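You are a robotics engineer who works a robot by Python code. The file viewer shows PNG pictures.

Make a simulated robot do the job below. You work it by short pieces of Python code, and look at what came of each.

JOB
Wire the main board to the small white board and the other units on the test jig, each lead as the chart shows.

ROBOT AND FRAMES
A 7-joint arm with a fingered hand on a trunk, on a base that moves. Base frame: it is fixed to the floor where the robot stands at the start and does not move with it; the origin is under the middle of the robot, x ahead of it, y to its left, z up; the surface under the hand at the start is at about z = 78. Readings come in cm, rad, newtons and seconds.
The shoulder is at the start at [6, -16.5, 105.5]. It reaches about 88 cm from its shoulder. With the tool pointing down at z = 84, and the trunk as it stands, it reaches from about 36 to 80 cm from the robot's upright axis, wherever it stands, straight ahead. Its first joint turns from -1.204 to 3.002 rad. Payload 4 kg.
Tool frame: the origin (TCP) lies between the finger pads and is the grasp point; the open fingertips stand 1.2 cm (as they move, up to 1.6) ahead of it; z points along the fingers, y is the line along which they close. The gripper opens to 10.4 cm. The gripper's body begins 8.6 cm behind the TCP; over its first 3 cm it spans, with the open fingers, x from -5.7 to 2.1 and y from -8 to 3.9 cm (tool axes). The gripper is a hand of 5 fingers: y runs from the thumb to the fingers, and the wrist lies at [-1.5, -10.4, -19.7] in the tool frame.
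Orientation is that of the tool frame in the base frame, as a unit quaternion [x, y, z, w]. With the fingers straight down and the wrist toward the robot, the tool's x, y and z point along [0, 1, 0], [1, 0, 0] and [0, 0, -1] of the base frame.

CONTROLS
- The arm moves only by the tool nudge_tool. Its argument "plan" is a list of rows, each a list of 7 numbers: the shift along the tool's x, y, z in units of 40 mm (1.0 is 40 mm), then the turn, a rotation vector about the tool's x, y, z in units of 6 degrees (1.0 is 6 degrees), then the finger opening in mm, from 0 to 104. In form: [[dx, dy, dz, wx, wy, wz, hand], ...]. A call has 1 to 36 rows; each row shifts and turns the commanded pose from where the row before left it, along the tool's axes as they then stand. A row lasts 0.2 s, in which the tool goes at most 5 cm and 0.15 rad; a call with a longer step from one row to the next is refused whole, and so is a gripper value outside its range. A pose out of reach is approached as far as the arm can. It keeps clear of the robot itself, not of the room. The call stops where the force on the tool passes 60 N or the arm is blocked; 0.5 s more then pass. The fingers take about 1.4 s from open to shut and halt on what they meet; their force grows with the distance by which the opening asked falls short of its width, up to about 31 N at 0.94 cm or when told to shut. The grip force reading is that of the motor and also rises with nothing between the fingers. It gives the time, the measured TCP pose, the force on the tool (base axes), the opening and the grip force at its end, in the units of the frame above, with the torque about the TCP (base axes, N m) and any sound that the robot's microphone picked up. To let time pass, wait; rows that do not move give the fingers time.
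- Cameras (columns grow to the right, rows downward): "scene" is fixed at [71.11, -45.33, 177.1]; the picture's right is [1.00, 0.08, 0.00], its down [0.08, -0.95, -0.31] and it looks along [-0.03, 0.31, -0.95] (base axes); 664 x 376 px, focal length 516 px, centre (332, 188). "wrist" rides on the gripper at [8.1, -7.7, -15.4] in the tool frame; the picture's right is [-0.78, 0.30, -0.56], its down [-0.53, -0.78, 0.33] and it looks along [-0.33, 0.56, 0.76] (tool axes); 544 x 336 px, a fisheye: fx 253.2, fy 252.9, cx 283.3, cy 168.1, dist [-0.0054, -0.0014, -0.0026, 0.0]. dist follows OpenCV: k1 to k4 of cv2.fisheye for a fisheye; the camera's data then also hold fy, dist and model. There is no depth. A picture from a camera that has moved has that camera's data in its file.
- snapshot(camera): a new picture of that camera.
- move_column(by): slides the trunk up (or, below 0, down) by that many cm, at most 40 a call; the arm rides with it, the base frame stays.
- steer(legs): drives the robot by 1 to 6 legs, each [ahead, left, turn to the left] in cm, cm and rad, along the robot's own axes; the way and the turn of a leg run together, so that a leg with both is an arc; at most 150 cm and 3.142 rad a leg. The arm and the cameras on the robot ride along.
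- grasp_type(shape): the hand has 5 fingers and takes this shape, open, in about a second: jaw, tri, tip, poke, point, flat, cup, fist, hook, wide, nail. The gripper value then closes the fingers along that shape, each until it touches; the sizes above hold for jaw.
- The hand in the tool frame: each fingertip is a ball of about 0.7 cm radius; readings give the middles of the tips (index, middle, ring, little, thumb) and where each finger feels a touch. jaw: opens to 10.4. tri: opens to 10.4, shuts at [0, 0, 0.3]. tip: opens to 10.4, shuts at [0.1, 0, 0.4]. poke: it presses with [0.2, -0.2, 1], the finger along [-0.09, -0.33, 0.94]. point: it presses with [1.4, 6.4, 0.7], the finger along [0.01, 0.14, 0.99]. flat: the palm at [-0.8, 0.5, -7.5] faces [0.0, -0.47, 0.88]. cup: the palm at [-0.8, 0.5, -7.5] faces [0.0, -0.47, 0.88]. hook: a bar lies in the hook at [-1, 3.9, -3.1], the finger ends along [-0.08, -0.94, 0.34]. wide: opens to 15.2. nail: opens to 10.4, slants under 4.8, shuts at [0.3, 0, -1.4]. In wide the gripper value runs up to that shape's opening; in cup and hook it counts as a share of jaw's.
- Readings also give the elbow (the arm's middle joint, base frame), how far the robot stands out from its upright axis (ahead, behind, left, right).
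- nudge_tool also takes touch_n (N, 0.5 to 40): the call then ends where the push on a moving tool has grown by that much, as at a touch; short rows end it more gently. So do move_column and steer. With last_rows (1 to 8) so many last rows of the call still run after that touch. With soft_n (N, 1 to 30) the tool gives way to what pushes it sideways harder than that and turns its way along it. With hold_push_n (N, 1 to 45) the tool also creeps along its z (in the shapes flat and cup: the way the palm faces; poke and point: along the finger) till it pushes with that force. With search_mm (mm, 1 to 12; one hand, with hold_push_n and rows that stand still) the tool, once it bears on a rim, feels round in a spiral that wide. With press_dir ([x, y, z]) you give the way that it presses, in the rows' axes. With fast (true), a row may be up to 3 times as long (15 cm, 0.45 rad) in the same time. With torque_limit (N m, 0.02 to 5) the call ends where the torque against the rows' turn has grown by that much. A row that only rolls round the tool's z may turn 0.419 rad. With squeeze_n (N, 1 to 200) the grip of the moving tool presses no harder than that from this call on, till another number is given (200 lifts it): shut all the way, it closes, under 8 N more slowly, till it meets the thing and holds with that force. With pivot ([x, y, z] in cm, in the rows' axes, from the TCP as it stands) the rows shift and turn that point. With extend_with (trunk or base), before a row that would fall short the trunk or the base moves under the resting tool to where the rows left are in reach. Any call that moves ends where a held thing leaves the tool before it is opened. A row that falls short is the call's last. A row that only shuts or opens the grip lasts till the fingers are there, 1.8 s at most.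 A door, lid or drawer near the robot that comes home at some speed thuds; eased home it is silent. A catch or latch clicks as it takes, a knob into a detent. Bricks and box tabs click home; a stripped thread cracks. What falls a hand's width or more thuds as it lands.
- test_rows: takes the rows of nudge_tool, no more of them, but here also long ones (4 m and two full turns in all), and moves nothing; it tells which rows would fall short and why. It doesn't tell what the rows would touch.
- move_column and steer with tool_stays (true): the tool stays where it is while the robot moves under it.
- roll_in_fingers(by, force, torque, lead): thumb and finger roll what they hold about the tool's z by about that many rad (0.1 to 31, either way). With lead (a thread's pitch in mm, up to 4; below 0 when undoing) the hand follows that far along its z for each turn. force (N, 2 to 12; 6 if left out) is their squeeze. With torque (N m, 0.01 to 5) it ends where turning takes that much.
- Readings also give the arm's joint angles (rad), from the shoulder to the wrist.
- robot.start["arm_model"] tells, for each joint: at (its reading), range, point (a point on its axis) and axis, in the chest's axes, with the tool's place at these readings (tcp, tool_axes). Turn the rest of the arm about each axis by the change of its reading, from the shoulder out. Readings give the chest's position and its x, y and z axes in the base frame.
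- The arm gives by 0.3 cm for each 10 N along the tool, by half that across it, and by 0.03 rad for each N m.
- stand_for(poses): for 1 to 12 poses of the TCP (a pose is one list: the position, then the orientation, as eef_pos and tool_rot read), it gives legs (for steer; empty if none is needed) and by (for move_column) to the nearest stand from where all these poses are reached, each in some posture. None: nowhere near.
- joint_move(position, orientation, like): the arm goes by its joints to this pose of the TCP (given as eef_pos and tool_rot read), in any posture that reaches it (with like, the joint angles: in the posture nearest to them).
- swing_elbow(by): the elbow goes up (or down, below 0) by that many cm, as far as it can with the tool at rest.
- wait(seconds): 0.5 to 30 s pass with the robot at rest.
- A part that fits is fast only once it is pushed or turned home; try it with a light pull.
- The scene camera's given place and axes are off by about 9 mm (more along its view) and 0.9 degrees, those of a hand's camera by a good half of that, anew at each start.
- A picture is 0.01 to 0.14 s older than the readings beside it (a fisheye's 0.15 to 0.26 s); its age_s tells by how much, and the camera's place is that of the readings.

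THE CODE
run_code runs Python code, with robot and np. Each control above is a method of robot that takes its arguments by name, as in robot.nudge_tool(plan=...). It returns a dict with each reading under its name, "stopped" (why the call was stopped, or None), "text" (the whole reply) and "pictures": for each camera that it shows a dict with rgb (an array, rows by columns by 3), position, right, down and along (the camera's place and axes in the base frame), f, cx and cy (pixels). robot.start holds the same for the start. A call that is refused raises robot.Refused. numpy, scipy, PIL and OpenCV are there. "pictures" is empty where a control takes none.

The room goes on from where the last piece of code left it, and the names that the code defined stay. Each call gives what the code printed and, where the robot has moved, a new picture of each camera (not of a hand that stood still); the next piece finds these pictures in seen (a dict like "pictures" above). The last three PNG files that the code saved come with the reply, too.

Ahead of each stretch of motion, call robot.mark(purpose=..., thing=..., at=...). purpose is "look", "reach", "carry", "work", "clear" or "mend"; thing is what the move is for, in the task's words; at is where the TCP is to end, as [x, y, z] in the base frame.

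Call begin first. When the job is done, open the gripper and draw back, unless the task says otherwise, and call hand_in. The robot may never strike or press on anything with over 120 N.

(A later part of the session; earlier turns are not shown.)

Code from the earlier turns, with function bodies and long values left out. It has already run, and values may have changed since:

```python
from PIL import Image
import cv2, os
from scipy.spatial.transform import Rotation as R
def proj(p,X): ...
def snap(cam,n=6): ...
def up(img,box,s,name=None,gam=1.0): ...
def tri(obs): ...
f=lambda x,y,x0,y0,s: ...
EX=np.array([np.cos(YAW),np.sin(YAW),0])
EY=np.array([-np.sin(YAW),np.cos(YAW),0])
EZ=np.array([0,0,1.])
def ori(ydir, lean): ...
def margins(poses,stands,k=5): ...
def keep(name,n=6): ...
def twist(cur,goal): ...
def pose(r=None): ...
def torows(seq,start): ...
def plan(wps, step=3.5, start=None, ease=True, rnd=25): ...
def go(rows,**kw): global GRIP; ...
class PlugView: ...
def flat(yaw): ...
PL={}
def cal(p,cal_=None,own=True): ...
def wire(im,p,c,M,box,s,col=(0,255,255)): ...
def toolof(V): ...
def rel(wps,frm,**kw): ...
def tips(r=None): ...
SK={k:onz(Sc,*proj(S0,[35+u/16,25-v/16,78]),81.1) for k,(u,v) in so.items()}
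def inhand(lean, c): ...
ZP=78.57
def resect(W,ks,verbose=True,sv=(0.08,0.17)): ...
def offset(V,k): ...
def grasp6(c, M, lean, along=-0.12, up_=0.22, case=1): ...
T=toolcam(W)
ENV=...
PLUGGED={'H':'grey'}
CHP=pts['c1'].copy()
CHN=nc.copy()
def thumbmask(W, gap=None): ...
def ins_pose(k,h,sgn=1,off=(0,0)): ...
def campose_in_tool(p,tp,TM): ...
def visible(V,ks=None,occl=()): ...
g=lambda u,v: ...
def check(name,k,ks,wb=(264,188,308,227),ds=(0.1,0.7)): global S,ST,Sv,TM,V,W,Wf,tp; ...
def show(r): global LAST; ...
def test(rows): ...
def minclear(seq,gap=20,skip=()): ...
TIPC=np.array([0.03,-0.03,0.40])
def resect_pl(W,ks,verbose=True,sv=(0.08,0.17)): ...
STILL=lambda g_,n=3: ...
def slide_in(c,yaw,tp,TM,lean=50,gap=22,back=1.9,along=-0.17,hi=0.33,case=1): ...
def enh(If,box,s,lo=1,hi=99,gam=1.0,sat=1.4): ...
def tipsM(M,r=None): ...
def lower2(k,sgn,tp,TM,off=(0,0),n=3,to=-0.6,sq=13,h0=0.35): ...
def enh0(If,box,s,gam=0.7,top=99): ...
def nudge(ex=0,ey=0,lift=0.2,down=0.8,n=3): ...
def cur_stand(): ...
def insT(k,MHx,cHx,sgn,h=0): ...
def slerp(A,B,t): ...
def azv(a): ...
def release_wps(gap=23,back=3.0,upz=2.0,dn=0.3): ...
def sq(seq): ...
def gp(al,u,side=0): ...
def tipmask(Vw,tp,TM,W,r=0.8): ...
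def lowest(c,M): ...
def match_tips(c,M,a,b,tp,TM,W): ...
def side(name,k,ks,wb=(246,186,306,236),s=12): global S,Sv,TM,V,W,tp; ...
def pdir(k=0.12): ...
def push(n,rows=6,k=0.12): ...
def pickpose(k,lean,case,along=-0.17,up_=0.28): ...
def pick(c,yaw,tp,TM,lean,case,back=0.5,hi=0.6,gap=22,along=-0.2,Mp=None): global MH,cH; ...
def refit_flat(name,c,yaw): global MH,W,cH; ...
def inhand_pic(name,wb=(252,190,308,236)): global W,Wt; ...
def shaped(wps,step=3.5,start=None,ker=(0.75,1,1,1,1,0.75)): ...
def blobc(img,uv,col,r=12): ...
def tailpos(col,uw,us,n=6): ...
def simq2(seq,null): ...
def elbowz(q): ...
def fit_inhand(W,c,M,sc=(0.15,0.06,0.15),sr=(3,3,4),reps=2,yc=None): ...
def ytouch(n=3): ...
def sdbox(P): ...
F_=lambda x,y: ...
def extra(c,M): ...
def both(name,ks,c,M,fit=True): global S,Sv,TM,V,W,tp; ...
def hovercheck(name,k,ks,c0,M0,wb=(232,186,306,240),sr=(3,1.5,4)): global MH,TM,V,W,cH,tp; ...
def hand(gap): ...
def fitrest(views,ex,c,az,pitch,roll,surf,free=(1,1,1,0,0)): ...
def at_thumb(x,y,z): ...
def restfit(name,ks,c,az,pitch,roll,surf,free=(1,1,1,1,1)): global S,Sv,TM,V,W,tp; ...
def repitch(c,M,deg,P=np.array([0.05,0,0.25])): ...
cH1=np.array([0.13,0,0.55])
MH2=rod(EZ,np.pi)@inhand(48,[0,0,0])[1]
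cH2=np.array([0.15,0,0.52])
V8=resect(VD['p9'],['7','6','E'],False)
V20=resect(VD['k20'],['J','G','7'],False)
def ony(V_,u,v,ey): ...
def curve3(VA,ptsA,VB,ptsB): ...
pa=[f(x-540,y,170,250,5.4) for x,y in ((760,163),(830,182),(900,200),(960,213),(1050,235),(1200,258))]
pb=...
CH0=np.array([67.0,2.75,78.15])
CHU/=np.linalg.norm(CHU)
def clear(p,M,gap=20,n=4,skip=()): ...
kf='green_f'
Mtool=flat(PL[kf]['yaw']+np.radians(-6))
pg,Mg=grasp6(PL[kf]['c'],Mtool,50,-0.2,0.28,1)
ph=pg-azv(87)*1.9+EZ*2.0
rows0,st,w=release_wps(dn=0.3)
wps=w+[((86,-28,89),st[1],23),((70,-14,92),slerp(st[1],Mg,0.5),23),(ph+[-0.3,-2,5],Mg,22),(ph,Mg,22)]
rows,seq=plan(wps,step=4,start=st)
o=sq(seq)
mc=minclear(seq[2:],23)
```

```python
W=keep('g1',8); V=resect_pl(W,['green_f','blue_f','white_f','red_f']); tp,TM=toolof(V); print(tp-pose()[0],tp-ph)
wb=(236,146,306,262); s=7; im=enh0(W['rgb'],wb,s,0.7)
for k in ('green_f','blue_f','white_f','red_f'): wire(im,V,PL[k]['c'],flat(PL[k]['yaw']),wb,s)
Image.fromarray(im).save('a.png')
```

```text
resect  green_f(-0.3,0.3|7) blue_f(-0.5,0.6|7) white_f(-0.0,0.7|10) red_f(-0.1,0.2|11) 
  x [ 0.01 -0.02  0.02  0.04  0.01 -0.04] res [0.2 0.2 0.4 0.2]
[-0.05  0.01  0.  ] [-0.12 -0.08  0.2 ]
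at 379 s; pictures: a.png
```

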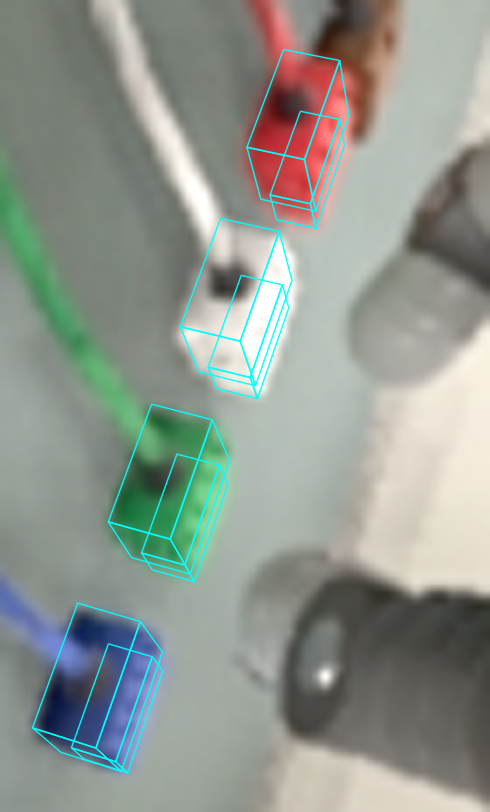

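```python
def slide_pick(c,yaw,dyaw,tp,TM,lean=50,gap=21,back=1.9,along=-0.18,hi=0.4):
    off=pose()[0]-tp; Mp=flat(yaw); pb,M=grasp6(c,flat(yaw+np.radians(dyaw)),lean,along,hi,1); pa=pb-Mp[:,0]*back+EZ*0.05; pc=pb-EZ*(hi+0.25)
    rows=rel([(pa,M,gap),(pb,M,gap)],(tp,TM),step=0.55,ease=False,rnd=2)+plan([(pc,M,gap)],start=(pb,M,gap),step=0.15,ease=False)[0]
    r=go(rows,touch_n=2.2); p,Mm=pose(); p=p-off; loc=Mp.T@(p+Mm@TIPC-c); print('tips mid in plug frame',loc,'touch',r.get('touch'),'rows',len(rows),(r['stopped'] or '')[:18]); return loc,p,Mm
loc,pG,MG=slide_pick(PL[kf]['c'],PL[kf]['yaw'],-6,tp,TM)
robot.wait(seconds=0.5)
W=keep('g2',8); wb=(250,180,310,250); s=10; im=enh0(W['rgb'],wb,s,0.7); cH=MG.T@(PL[kf]['c']-pG); MH=MG.T@flat(PL[kf]['yaw']); i2=im.copy(); wire(i2,T,cH,MH,wb,s); Image.fromarray(np.hstack([im,i2])).save('a.png'); print(cH)
```

```text
t 381.9 p [61.88, 8.62, 79.0] F [0.1, 0.0, 1.4] grip 0.1 q [0.38, 0.24, -0.14, 1.23, 0.93, -0.72, -1.89]  STOP stopped in row 13: the force on the tool changed by as much 
tips mid in plug frame [-0.33  0.07  0.15] touch [None, None, None, None, [-0.07, -2.07, 1.22]] rows 13 stopped in row 13:
[-0.07 -0.07  0.75]
at 382 s; pictures: scene, wrist, a.png
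```

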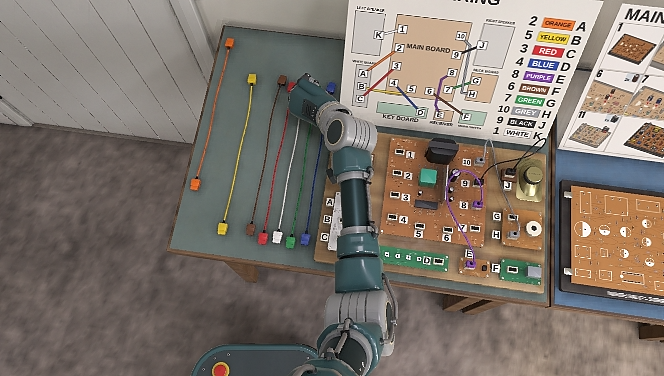

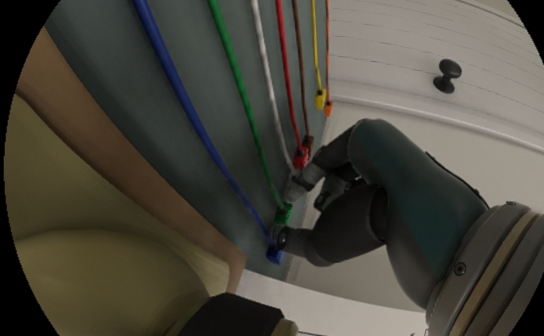

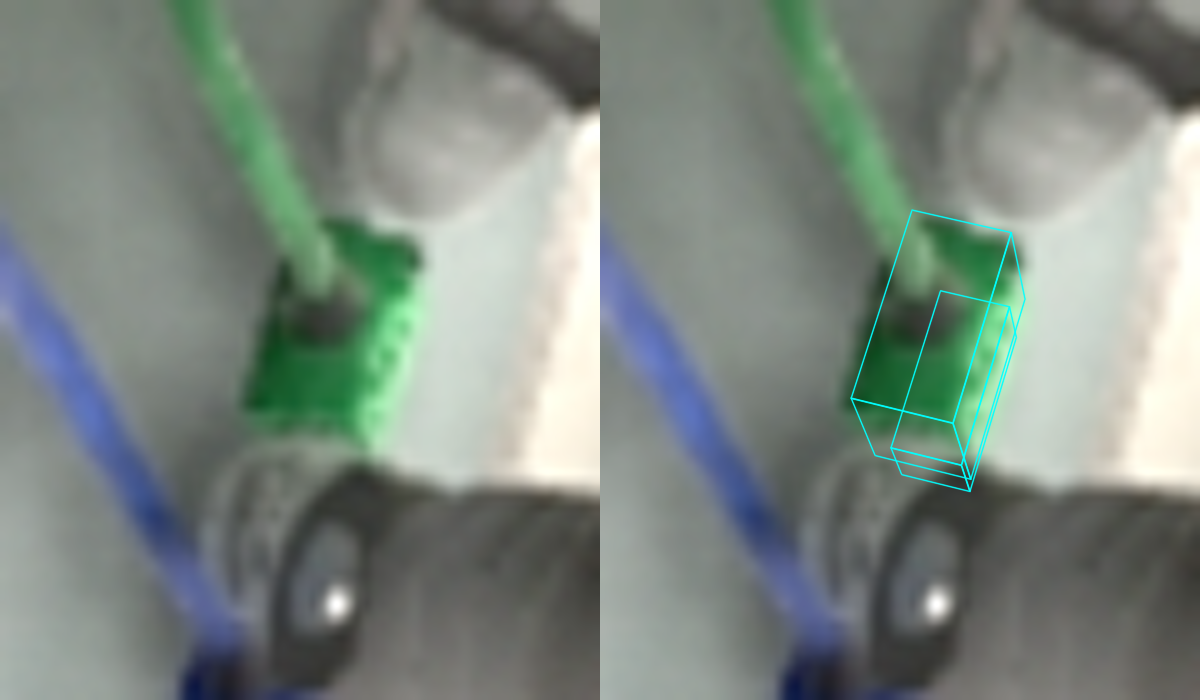

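```python
p0,M0=pose(); a=p0+azv(87)*0.13
go(torows([(a,M0,21),(a,M0,0)],(p0,M0)),squeeze_n=12); tips()
cH=cH-M0.T@(azv(87)*0.13)
W=keep('g3',8); c_,M_=fit_inhand(W,cH,MH,sc=(0.1,0.1,0.1),sr=(3,1.5,4),yc=ytouch(1)); print(c_,M_)
wb=(262,192,306,232); s=16; im=enh0(W['rgb'],wb,s,0.7); i2=im.copy(); wire(i2,T,c_,M_,wb,s); Image.fromarray(np.hstack([im,i2])).save('a.png')
```

```text
t 383.9 p [61.84, 8.79, 78.93] F [0.1, -0.6, 0.7] grip 5.2 q [0.38, 0.24, -0.14, 1.22, 0.93, -0.72, -1.89]  
tips [0.11, 1.17, 0.39] [0.04, -1.44, 0.3] touch [[0.11, 0.78, 0.5], None, None, None, [0.0, -0.86, 0.24]]
inhand dx [ 0.1   0.03  0.05 -0.86  2.06  0.09] e 5.1
[ 0.11 -0.06  0.7 ] [[-0.61  0.08 -0.78]
 [ 0.1   0.99  0.02]
 [ 0.78 -0.07 -0.62]]
at 384 s; pictures: scene, wrist, a.png
```

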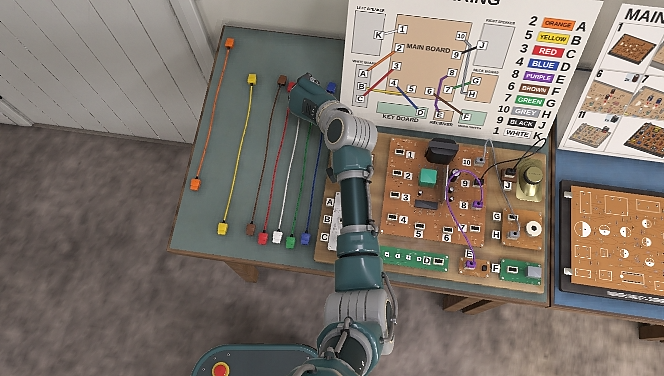

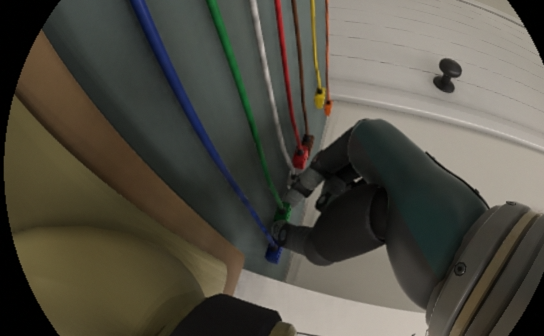

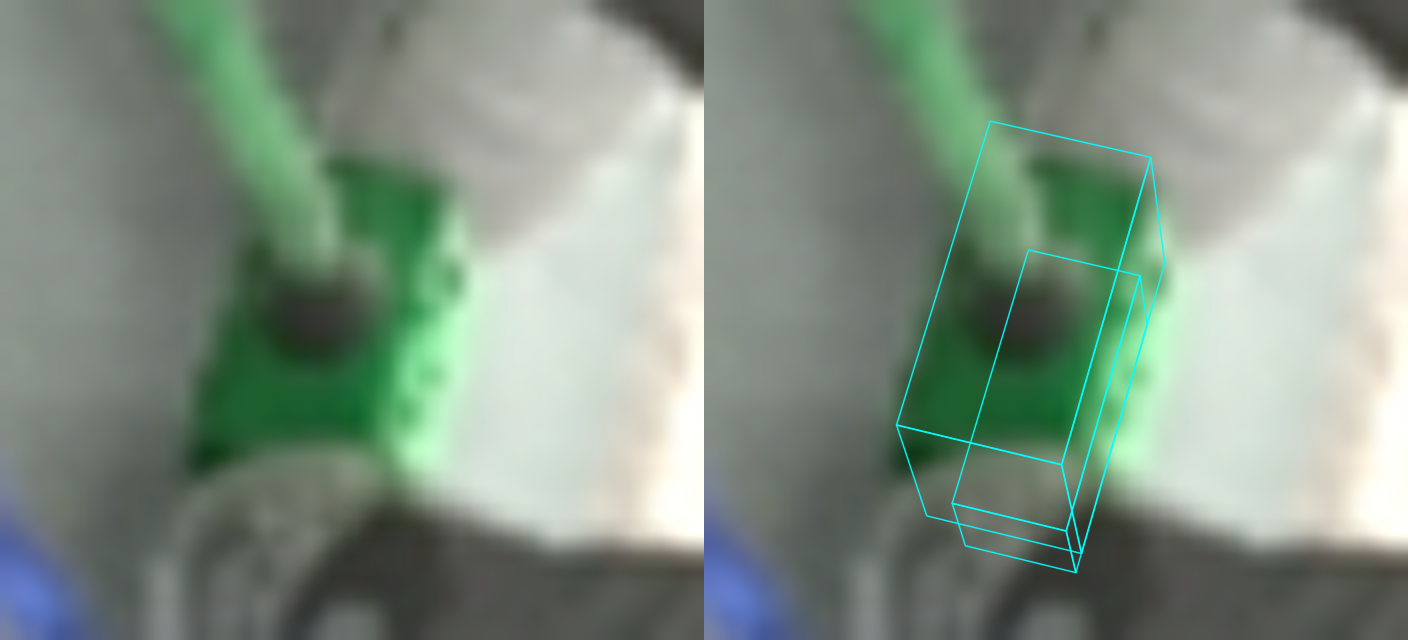

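```python
cH,MH=c_,slerp(MH,M_,0.5)
p0,M0=pose()
for lA,lB,yB,xB in ((30,10,-22,80),(25,0,-24,82),(20,-10,-25,82),(35,20,-22,84)):
    wps=[(p0+[-0.3,-1.5,4],M0,0),((61.3,-4,97),ori(-EX,lA+10),0),((62,-15,109),ori(-EX,lA),0),((68,-20,114),ori(-EX,lB),0),((xB,yB,114),ori(-EX,lB),0)]
    rows,seq=shaped(wps,step=3.3); o=sq(seq); print(minclear(seq[5:],17),test(rows))
```

```text
n 24 min margin 0.24 at 14 [ 0.51  0.85 -0.09  2.27  1.39 -1.59 -0.72] end 0.31 [-0.03  1.26  0.57  2.03  2.   -1.69 -0.96] err 0.00
(5.73, 'chart', 'nail', 0) True
n 26 min margin 0.22 at 25 [-0.08  1.32  0.58  1.94  2.1  -1.79 -0.93] end 0.22 [-0.08  1.32  0.58  1.94  2.1  -1.79 -0.93] err 0.00
(5.59, 'chart', 'nail', 0) True
n 27 min margin 0.30 at 20 [ 0.77  1.23 -0.34  1.96  2.08 -1.7  -0.63] end 0.45 [ 0.54  1.74 -0.41  1.87  2.41 -1.55 -1.12] err 0.00
(5.56, 'chart', 'nail', 0) True
n 25 min margin 0.17 at 14 [ 0.42  0.83 -0.02  2.34  1.32 -1.55 -0.77] end 0.29 [-0.21  1.16  0.85  2.03  1.93 -1.72 -1.14] err 0.00
(5.66, 'chart', 'nail', 0) True
at 384 s; pictures: scene, wrist
```

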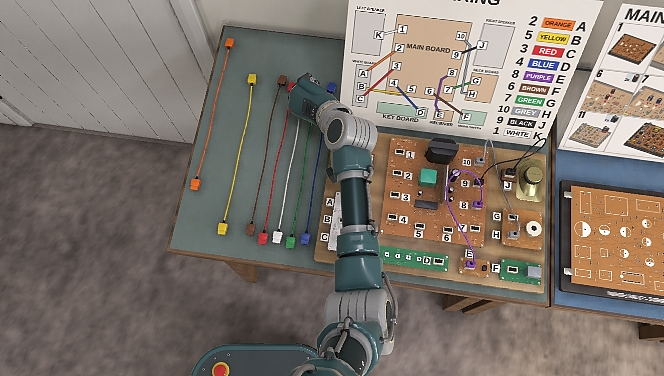

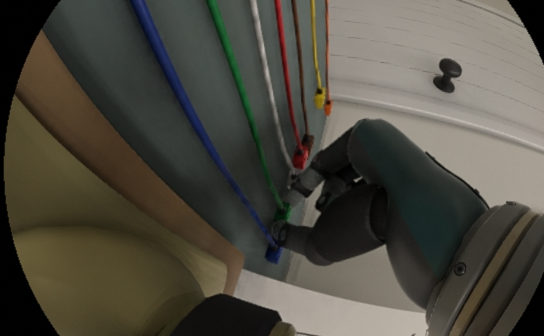

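```python
wps=[(p0+[-0.3,-1.5,4],M0,0),((61.3,-4,97),ori(-EX,32),0),((61.5,-15,109),ori(-EX,18),0),((67,-21,113.5),ori(-EX,-8),0),((79,-25,113.5),ori(-EX,-8),0)]
rows,seq=shaped(wps,step=3.3); o=sq(seq)
ps=[insT('G',MH,cH,-1),insT('G',MH,cH,-1,2)[0:1]+(insT('G',MH,cH,-1)[1],),(np.array([98,-28,112]),ori(-EX,-10)),(np.array([98,-33,68]),ori(-EX,42)),insT('7',MH2,cH2,1)]
sts=[(68,-59,1.659,124),(72,-59,1.659,124),(76,-59,1.659,124),(72,-57,1.659,124),(72,-59,1.8,124)]
print(np.round(margins(ps,sts,10),2))
robot.mark(purpose='carry',thing='green lead to socket G',at=list(map(float,SK['G']+EZ*1.5)))
if min(x[2] for x in o)>0.1 and test(rows):
    go(rows); tips()
```

```text
n 25 min margin 0.33 at 17 [ 0.75  1.06 -0.29  2.07  1.88 -1.68 -0.53] end 0.46 [ 0.48  1.75 -0.35  1.96  2.41 -1.45 -1.08] err 0.00
[[0.32 0.34 0.44 0.84 0.5 ]
 [0.37 0.43 0.4  0.77 0.42]
 [0.49 0.46 0.32 0.7  0.37]
 [0.48 0.39 0.34 0.76 0.38]
 [0.48 0.48 0.36 0.78 0.4 ]]
t 390.1 p [78.84, -25.11, 113.64] F [-0.2, -0.5, -0.5] grip 5.4 q [0.17, 1.31, 0.3, 1.98, 2.13, -1.8, -0.76]  
tips [0.11, 1.17, 0.39] [0.04, -1.44, 0.3] touch [[0.06, 0.64, 0.42], None, None, None, [-0.06, -0.86, 0.21]]
at 390 s; pictures: scene, wrist
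```

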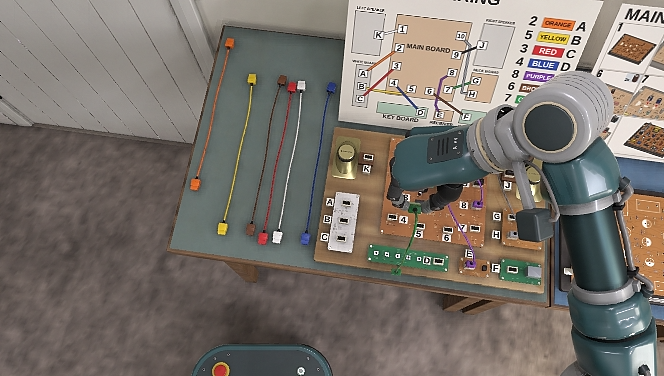

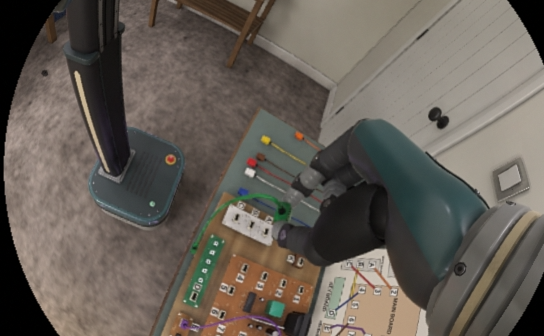

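```python
st0=cur_stand(); leg=twist(st0[:3],(74,-59.8,1.659)); print(leg)
r=robot.steer(legs=[leg]); show(r); print(cur_stand())
r=robot.wait(seconds=0.5); show(r)
Wx=keep('g4',3); Sx=snap('scene',3)
Image.fromarray(np.hstack([up(Wx['rgb'],(140,170,330,336),4),up(Sx['rgb'],(440,170,606,336),4)])).save('a.png')
```

```text
[-1.0082584012821543, -22.98051816204856, 0.0]
t 393.7 p [100.97, -24.25, 113.66] F [0.2, -0.3, 0.0] grip 5.2 q [0.17, 1.31, 0.3, 1.98, 2.14, -1.8, -0.76]  
(73.61, -60.67, 1.66, 124.66)
t 394.6 p [100.95, -24.26, 113.67] F [0.5, -0.4, -0.4] grip 5.0 q [0.17, 1.32, 0.3, 1.98, 2.14, -1.8, -0.76]
at 398 s; pictures: scene, wrist, a.png
```

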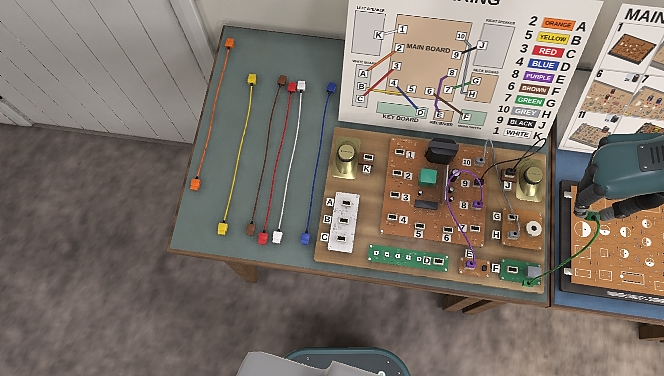

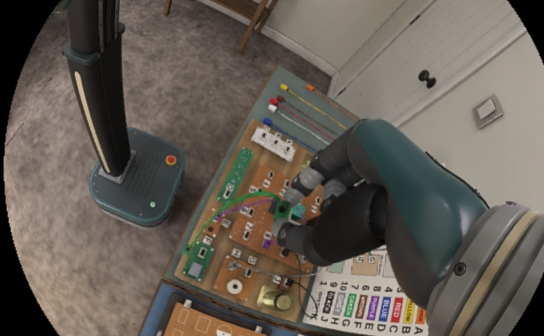

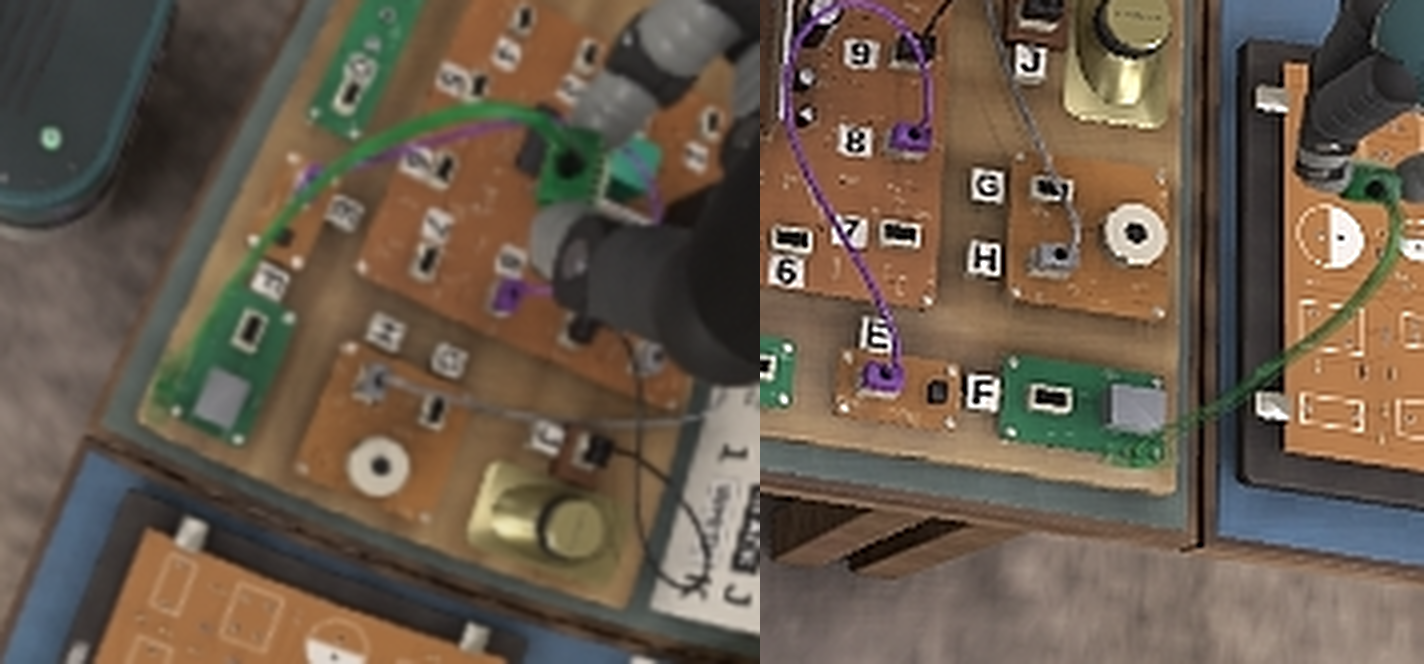

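```python
pS,MS=ins_pose('G',1.0,-1,(2.6,0))
wps=[((98.3,-29.3,112.5),ori(-EX,-8),0),((98.5,-28.5,102),ori(-EX,-14),0),((102,-22,92.5),ori(-EX,-28),0),(pS+[0,-0.6,3],MS,0),(pS,MS,0)]
rows,seq=shaped(wps,step=2.8); o=sq(seq); mc=minclear(seq,17); print(mc,clear(pS,MS,17,4),test(rows))
```

```text
n 20 min margin 0.16 at 17 [ 0.76  0.88 -0.85  0.94  1.8  -1.84 -1.2 ] end 0.18 [ 0.8   0.85 -0.93  0.87  1.82 -1.83 -1.24] err 0.00
(1.69, 'neck', 'nail', 19) [(1.69, 'neck', 'nail'), (1.74, 'bJ', 'litK'), (1.76, 'SG', 'idxtip'), (1.77, 'spkR', 'litK')] True
at 399 s; pictures: scene, wrist
```

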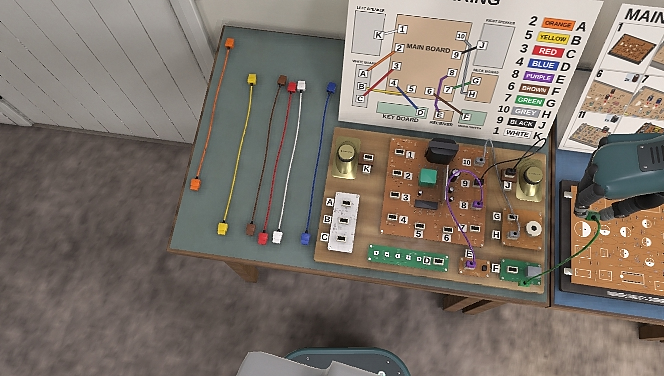

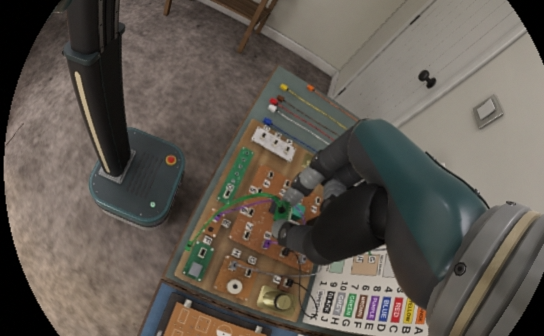

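```python
go(rows+STILL(0,2)); tips()
W=keep('g5',8); S=snap('scene',4); Sv=cal(S); print(visible(cal(W,own=False)))
Image.fromarray(cv2.resize(W['rgb'],None,fx=2,fy=2,interpolation=cv2.INTER_CUBIC)).save('b.png')
Image.fromarray(up(S['rgb'],(430,150,630,350),4,None,0.8)).save('a.png')
```

```text
t 403.2 p [104.44, -15.07, 83.98] F [0.2, -0.6, -0.7] grip 6.0 q [0.72, 0.81, -0.71, 0.89, 1.67, -1.9, -1.22]  
tips [0.11, 1.17, 0.39] [0.03, -1.42, 0.41] touch [[0.0, 0.66, 0.35], None, None, None, [0.05, -0.85, 0.27]]
['1', '2', '3', '4', '5', '6', '7', 'K', 'A', 'B', 'C', 'D', 'F']
at 403 s; pictures: scene, wrist, b.png, a.png
```

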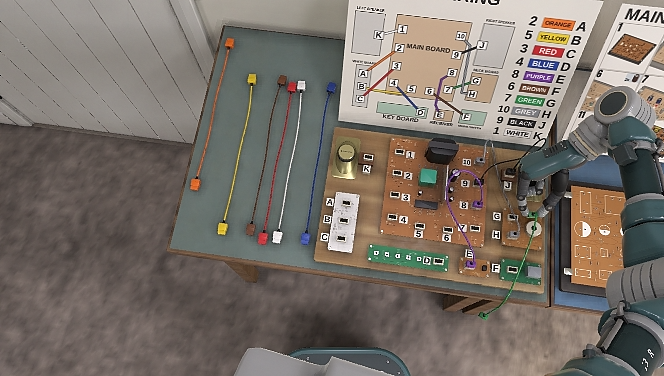

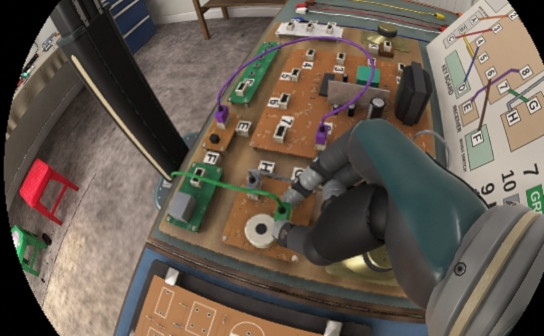

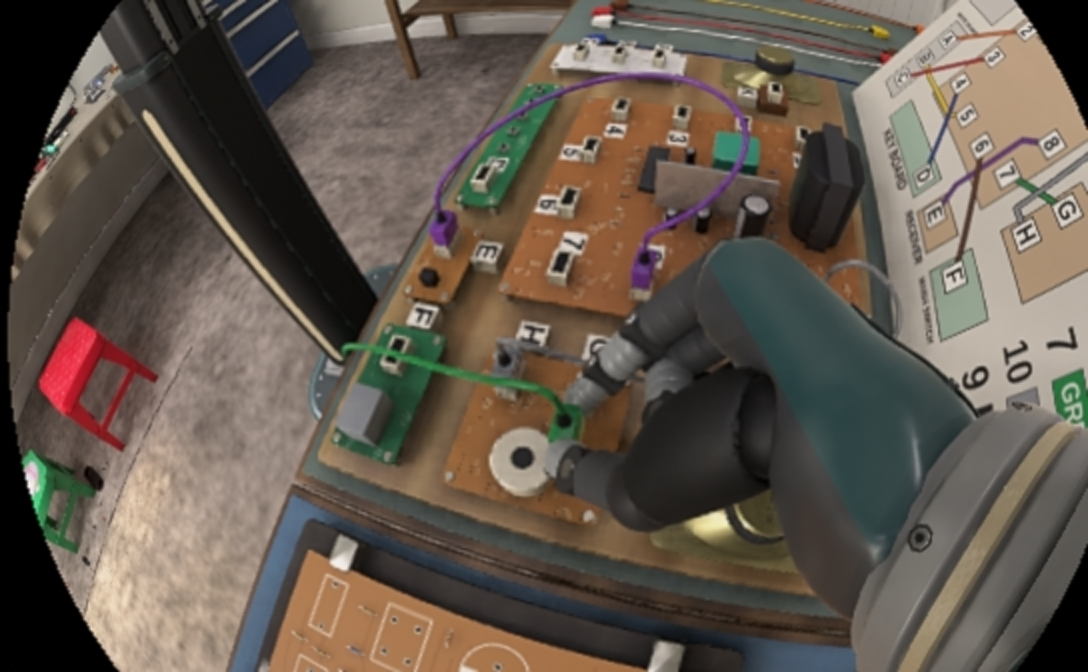

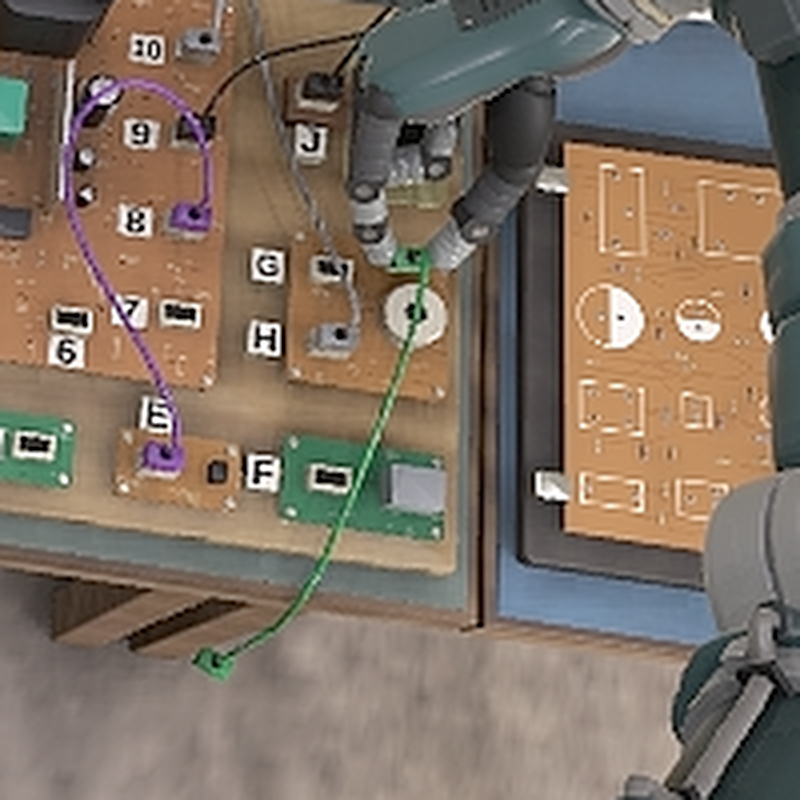

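```python
S=snap('scene',12); Sv=cal(S); V=resect(W,['7','6','5','D','F','4']); tp,TM=offset(V,'G')
def fit_both(c,M,W,V,Sv,sc=(0.12,0.1,0.12),sr=(3,2.5,4),yc=None,ws=0.8):
    tp,TM=toolof(V); Wt=dict(T); Wt['rgb']=W['rgb']; St=campose_in_tool(Sv,tp,TM); St['rgb']=Sv['rgb']; Z=np.zeros(3); I3=np.eye(3)
    exs=[thumbmask(W)|tipmask(Wt,Z,I3,W,0.7),tipmask(St,Z,I3,W,0.7)]
    x=np.zeros(9); un=lambda x,j:(c+x[:3]+(x[6:] if j else 0),M@R.from_rotvec(np.radians(x[3:6])).as_matrix()); sg=np.r_[sc,sr,[0.06]*3]; h=np.array([.04,.04,.04,2,2,2,.04,.04,.04])
    for rep in range(2):
        pvs=[PlugView(p_,*un(x,j),0.7 if j==0 else 0.5,pad=3 if rep==0 else 2,excl=exs[j]) for j,p_ in enumerate((Wt,St))]
        for it in range(4):
            A=np.diag(1/sg**2); b=-x/sg**2; es=[]
            for j,pv in enumerate(pvs):
                r0=pv.res(*un(x,j)); e=np.sqrt(np.mean(r0**2)); es.append(round(e,1)); w=1/(e*(3.5 if j==0 else 2.5/ws))
                J=np.stack([(pv.res(*un(x+h*I,j))-pv.res(*un(x-h*I,j)))/(2*h@I) for I in np.eye(9)],1)*w; A+=J.T@J; b-=J.T@(r0*w)
            if yc is not None: A[1,1]+=1/0.06**2; b[1]+=(yc-c[1]-x[1])/0.06**2
            x=x+np.linalg.solve(A,b)
    print('both dx',np.round(x,2),'e',es); c2,M2=un(x,0)
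    wb=(264,192,304,232); a=enh0(W['rgb'],wb,14,0.75); a2=a.copy(); wire(a2,T,c2,M2,wb,14); u,v=proj(St,c2).astype(int); bx=(u-10,v-10,u+10,v+10); b=enh0(Sv['rgb'],bx,28,0.75); wire(b,St,*un(x,1),bx,28)
    Image.fromarray(np.hstack([a,a2,b])).save('a.png'); return c2,M2
c_,M_=fit_both(cH,MH,W,V,Sv,yc=ytouch(3)); print(c_,M_)
```

```text
resect  7(0.8,0.2|18) 6(0.5,0.2|15) 5(0.5,0.2|15) D(0.9,0.1|16) F(0.9,0.6|14) 4(0.5,-0.0|10) 
  x [-0.04 -0.03 -0.   -0.01 -0.1   0.09] res [0.  0.1 0.1 0.3 0.3 0.1]
nose tip - socket (ex,ey,z): 2.72 0.14 1.04  nose lean x -0.1 y -0.1 yaw 0.1  tool-reading [-0.   -0.08  0.02]
both dx [-0.04 -0.04 -0.02 -0.25 -0.92 -1.01 -0.    0.01  0.  ] e [np.float64(8.6), np.float64(18.3)]
[ 0.07 -0.09  0.68] [[-0.64  0.07 -0.76]
 [ 0.08  1.    0.02]
 [ 0.76 -0.05 -0.65]]
at 403 s; pictures: a.png
```

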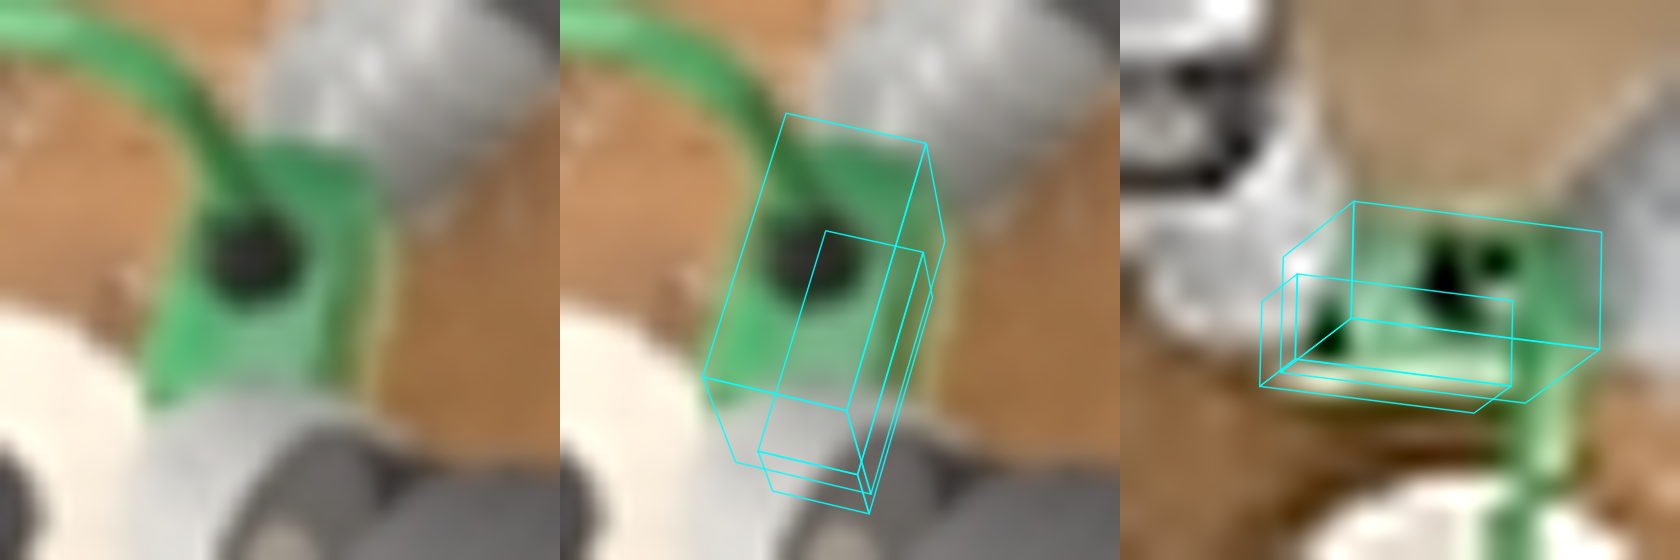

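```python
cH=c_; MHn=inhand(49,[0,0,0])[1]; MH=slerp(MHn,M_,0.75); tp,TM=offset(V,'G')
a,Ma=ins_pose('G',0.4,-1,(2.3,0)); b,_=ins_pose('G',0.35,-1,(0,0)); print(clear(a,Ma,17,3),clear(b,Ma,17,3))
r=go(rel([(a,Ma,0),(b,Ma,0)],(tp,TM),step=0.6,ease=False,rnd=2)+STILL(0,3),touch_n=3,squeeze_n=12); tips()
check('g6','G',['7','6','5','D','F'])
```

```text
nose tip - socket (ex,ey,z): 2.82 0.21 1.03  nose lean x 2.1 y 1.0 yaw 0.1  tool-reading [-0.   -0.08  0.02]
[(1.03, 'neck', 'nail'), (1.23, 'SG', 'idxtip'), (1.32, 'PJ', 'litK')] [(1.14, 'bJ', 'lit'), (1.27, 'PJ', 'litK'), (1.27, 'SG', 'nail')]
t 405.4 p [101.48, -15.21, 83.22] F [0.2, 0.0, 0.0] grip 5.4 q [0.69, 0.78, -0.69, 0.92, 1.69, -1.88, -1.18]  
tips [0.17, 1.17, 0.42] [0.03, -1.5, 0.31] touch [[0.14, 0.62, 0.38], None, None, None, [-0.07, -0.87, 0.3]]
nose tip - socket (ex,ey,z): -0.12 -0.10 0.26  nose lean x 0.2 y 0.4 yaw -0.4  tool-reading [ 0.08 -0.06  0.  ]
at 405 s; pictures: scene, wrist, a.png
```

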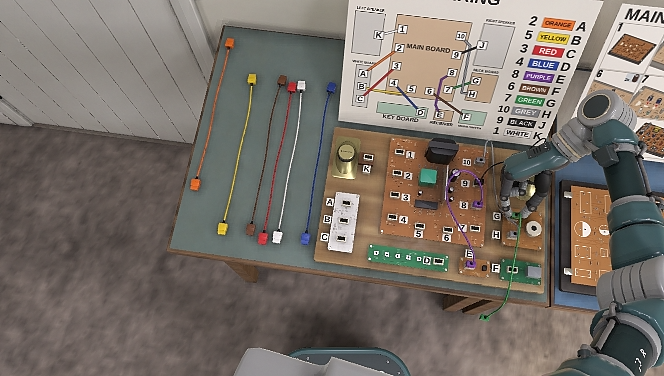

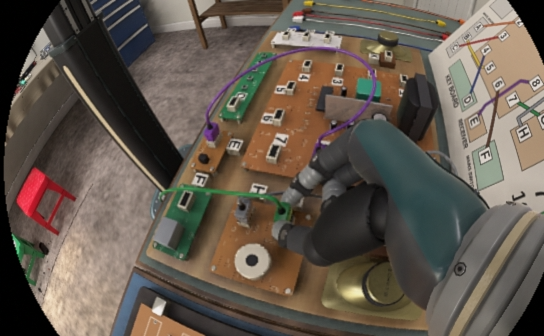

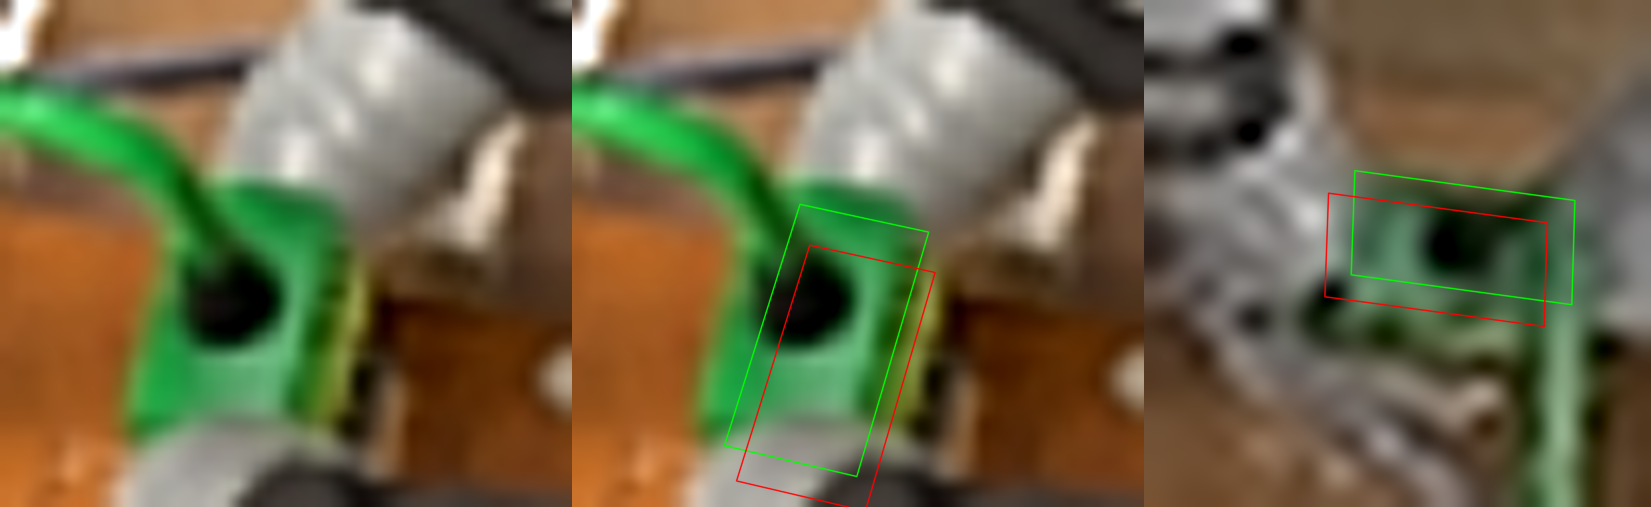

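```python
zr=ins_pose('G',0,-1)[0][2]+(pose()[0][2]-tp[2])
def shift_down(ex,ey,down=1.0,n=3):
    p0,M0=pose(); b=p0+EX*ex+EY*ey
    rows=torows([(b,M0,0),(b,M0,0)],(p0,M0))+plan([(b-EZ*down,M0,0)],start=(b,M0,0),step=0.1,ease=False)[0]
    r=go(rows,touch_n=n); print('depth %.2f'%(pose()[0][2]-zr)); return r
shift_down(0.1,0.12,0.9); tips(); robot.wait(seconds=0.5); check('g7','G',['7','6','5','D','F'])
```

```text
t 407.6 p [101.61, -14.98, 82.92] F [0.8, -0.2, 2.6] grip 6.9 q [0.7, 0.77, -0.7, 0.88, 1.68, -1.88, -1.2]  STOP stopped in row 8: the force on the tool changed by as much a
depth -0.04
tips [0.17, 1.09, 0.46] [0.03, -1.5, 0.31] touch [[0.07, 0.62, 0.41], None, None, None, [0.01, -1.02, 0.3]]
nose tip - socket (ex,ey,z): -0.08 0.11 -0.01  nose lean x 0.2 y 0.3 yaw -0.3  tool-reading [ 0.   -0.08  0.03]
at 408 s; pictures: scene, wrist, a.png
```

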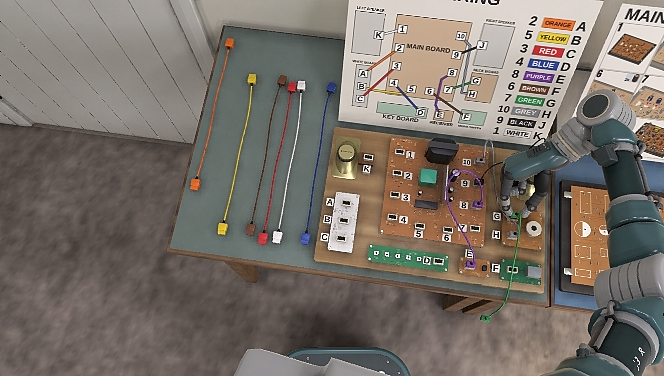

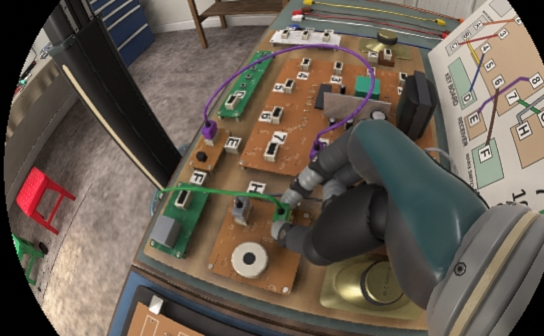

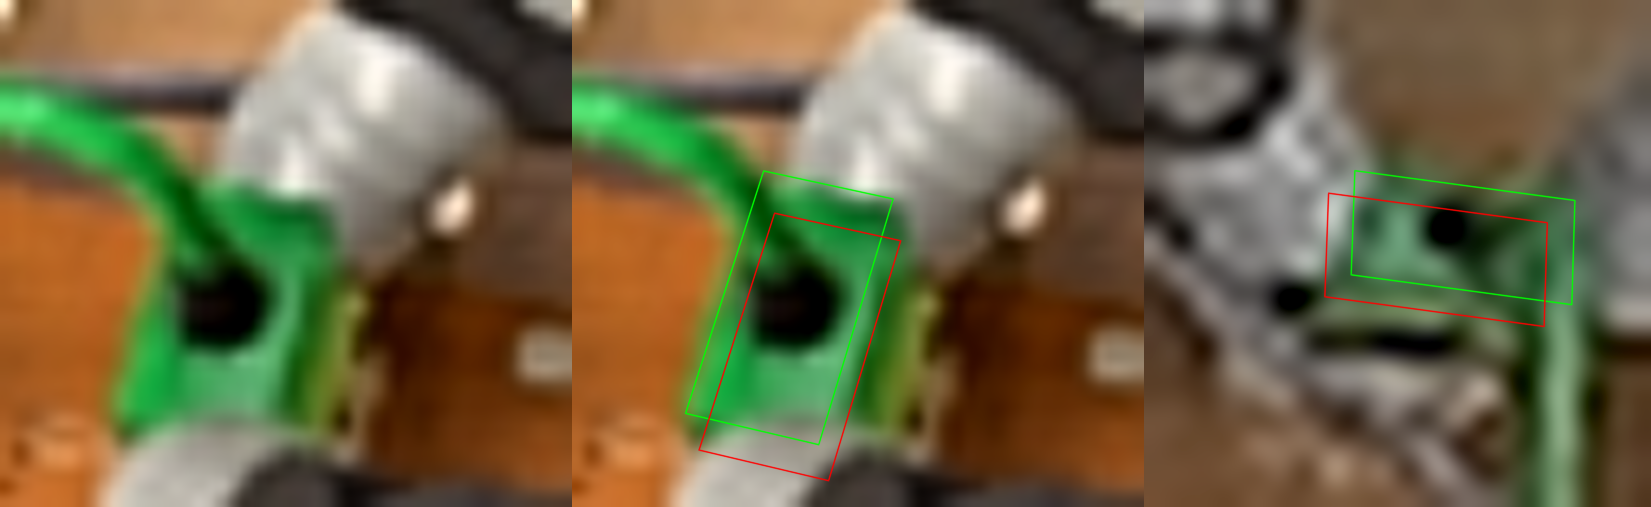

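```python
robot.mark(purpose='work',thing='press green plug home in socket G',at=list(map(float,pose()[0]-EZ*0.8)))
p0,M0=pose(); a=p0+EZ*0.15; b=p0+EZ*0.15-EY*0.07+EX*0.03
r=go(torows([(a,M0,0),(b,M0,0),(b,M0,0)],(p0,M0)),squeeze_n=13); tips()
r=push(8,7,0.1); tips(); check('g8','G',['7','6','5','D','F'])
```

```text
t 409.4 p [101.73, -15.12, 83.08] F [0.0, -0.1, 0.9] grip 6.2 q [0.7, 0.78, -0.69, 0.9, 1.68, -1.88, -1.19]  
tips [0.09, 1.08, 0.4] [0.03, -1.5, 0.31] touch [[0.01, 0.67, 0.41], None, None, None, [0.0, -0.85, 0.27]]
t 411.3 p [101.61, -14.96, 82.65] F [-1.2, 2.7, 6.5] grip 13.2 q [0.71, 0.76, -0.7, 0.86, 1.67, -1.89, -1.22]  
push 8: depth -0.31 moved ex -0.13 ey 0.15 tq [-0.02, -0.02, -0.06]
tips [0.48, 1.1, 0.52] [0.24, -1.33, 0.3] touch [[0.4, 0.7, 0.49], None, None, None, [0.33, -0.94, 0.3]]
nose tip - socket (ex,ey,z): -0.04 0.22 -0.37  nose lean x 0.3 y -0.0 yaw -0.2  tool-reading [ 0.04  0.01 -0.05]
at 411 s; pictures: scene, wrist, a.png
```

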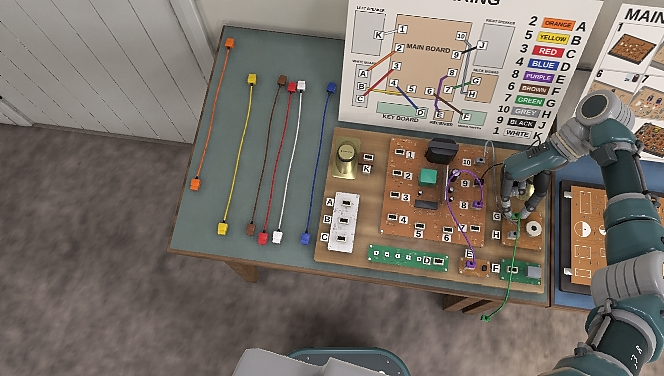

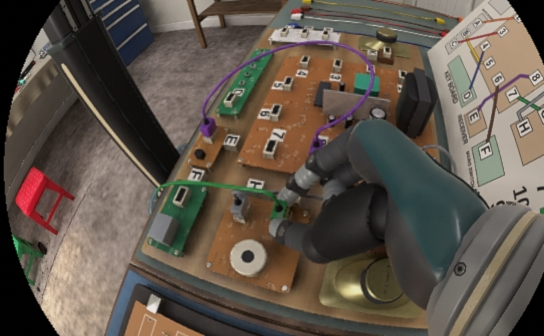

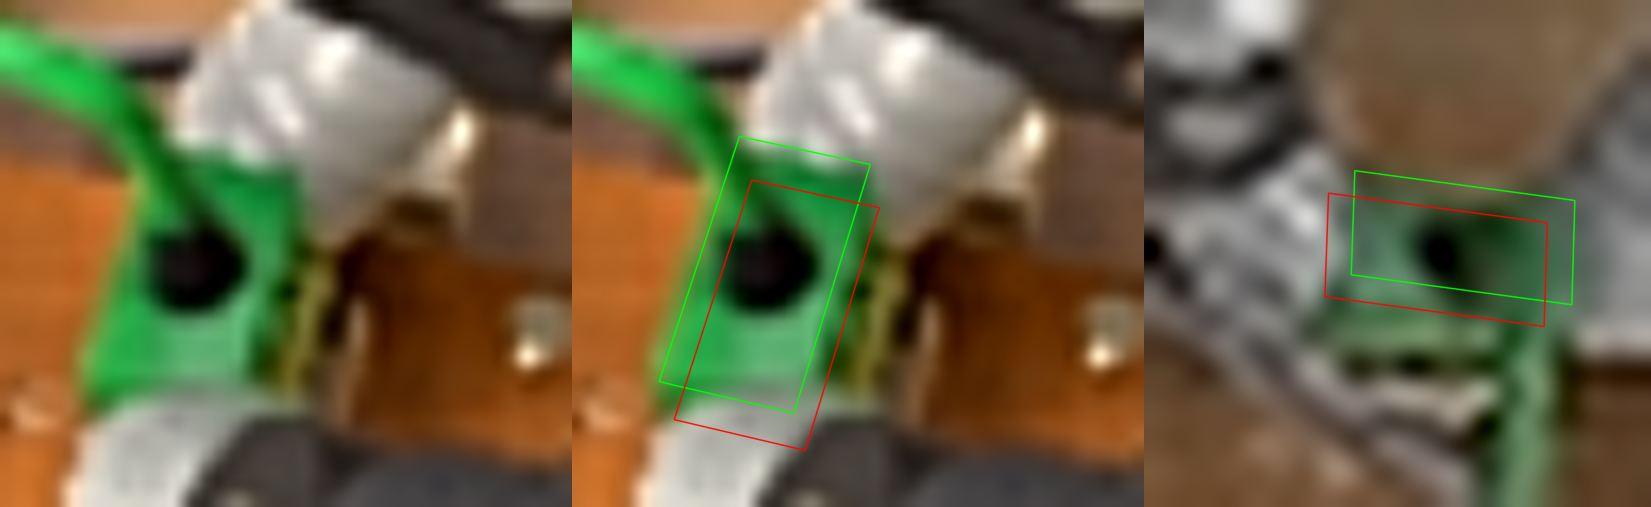

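```python
p0,M0=pose(); r=go(torows([(p0+EY*0.07-EX*0.03,M0,0),(p0+EY*0.14-EX*0.05,M0,0)],(p0,M0))+[[0]*7]*7,hold_push_n=13,press_dir=pdir(-0.03)); print('depth %.2f'%(pose()[0][2]-zr))
tips(); check('g9','G',['7','6','5','D'])
```

```text
t 413.6 p [101.56, -14.84, 82.14] F [-0.7, 1.1, 8.5] grip 12.9 q [0.72, 0.74, -0.71, 0.83, 1.66, -1.89, -1.24] ['heard: snap'] 
depth -0.82
tips [0.48, 1.1, 0.52] [0.25, -1.44, 0.28] touch [[0.47, 0.67, 0.45], None, None, None, [0.41, -0.89, 0.31]]
nose tip - socket (ex,ey,z): -0.10 0.27 -0.80  nose lean x 0.1 y -0.1 yaw 0.1  tool-reading [ 0.04 -0.05  0.02]
at 414 s; pictures: scene, wrist, a.png
```

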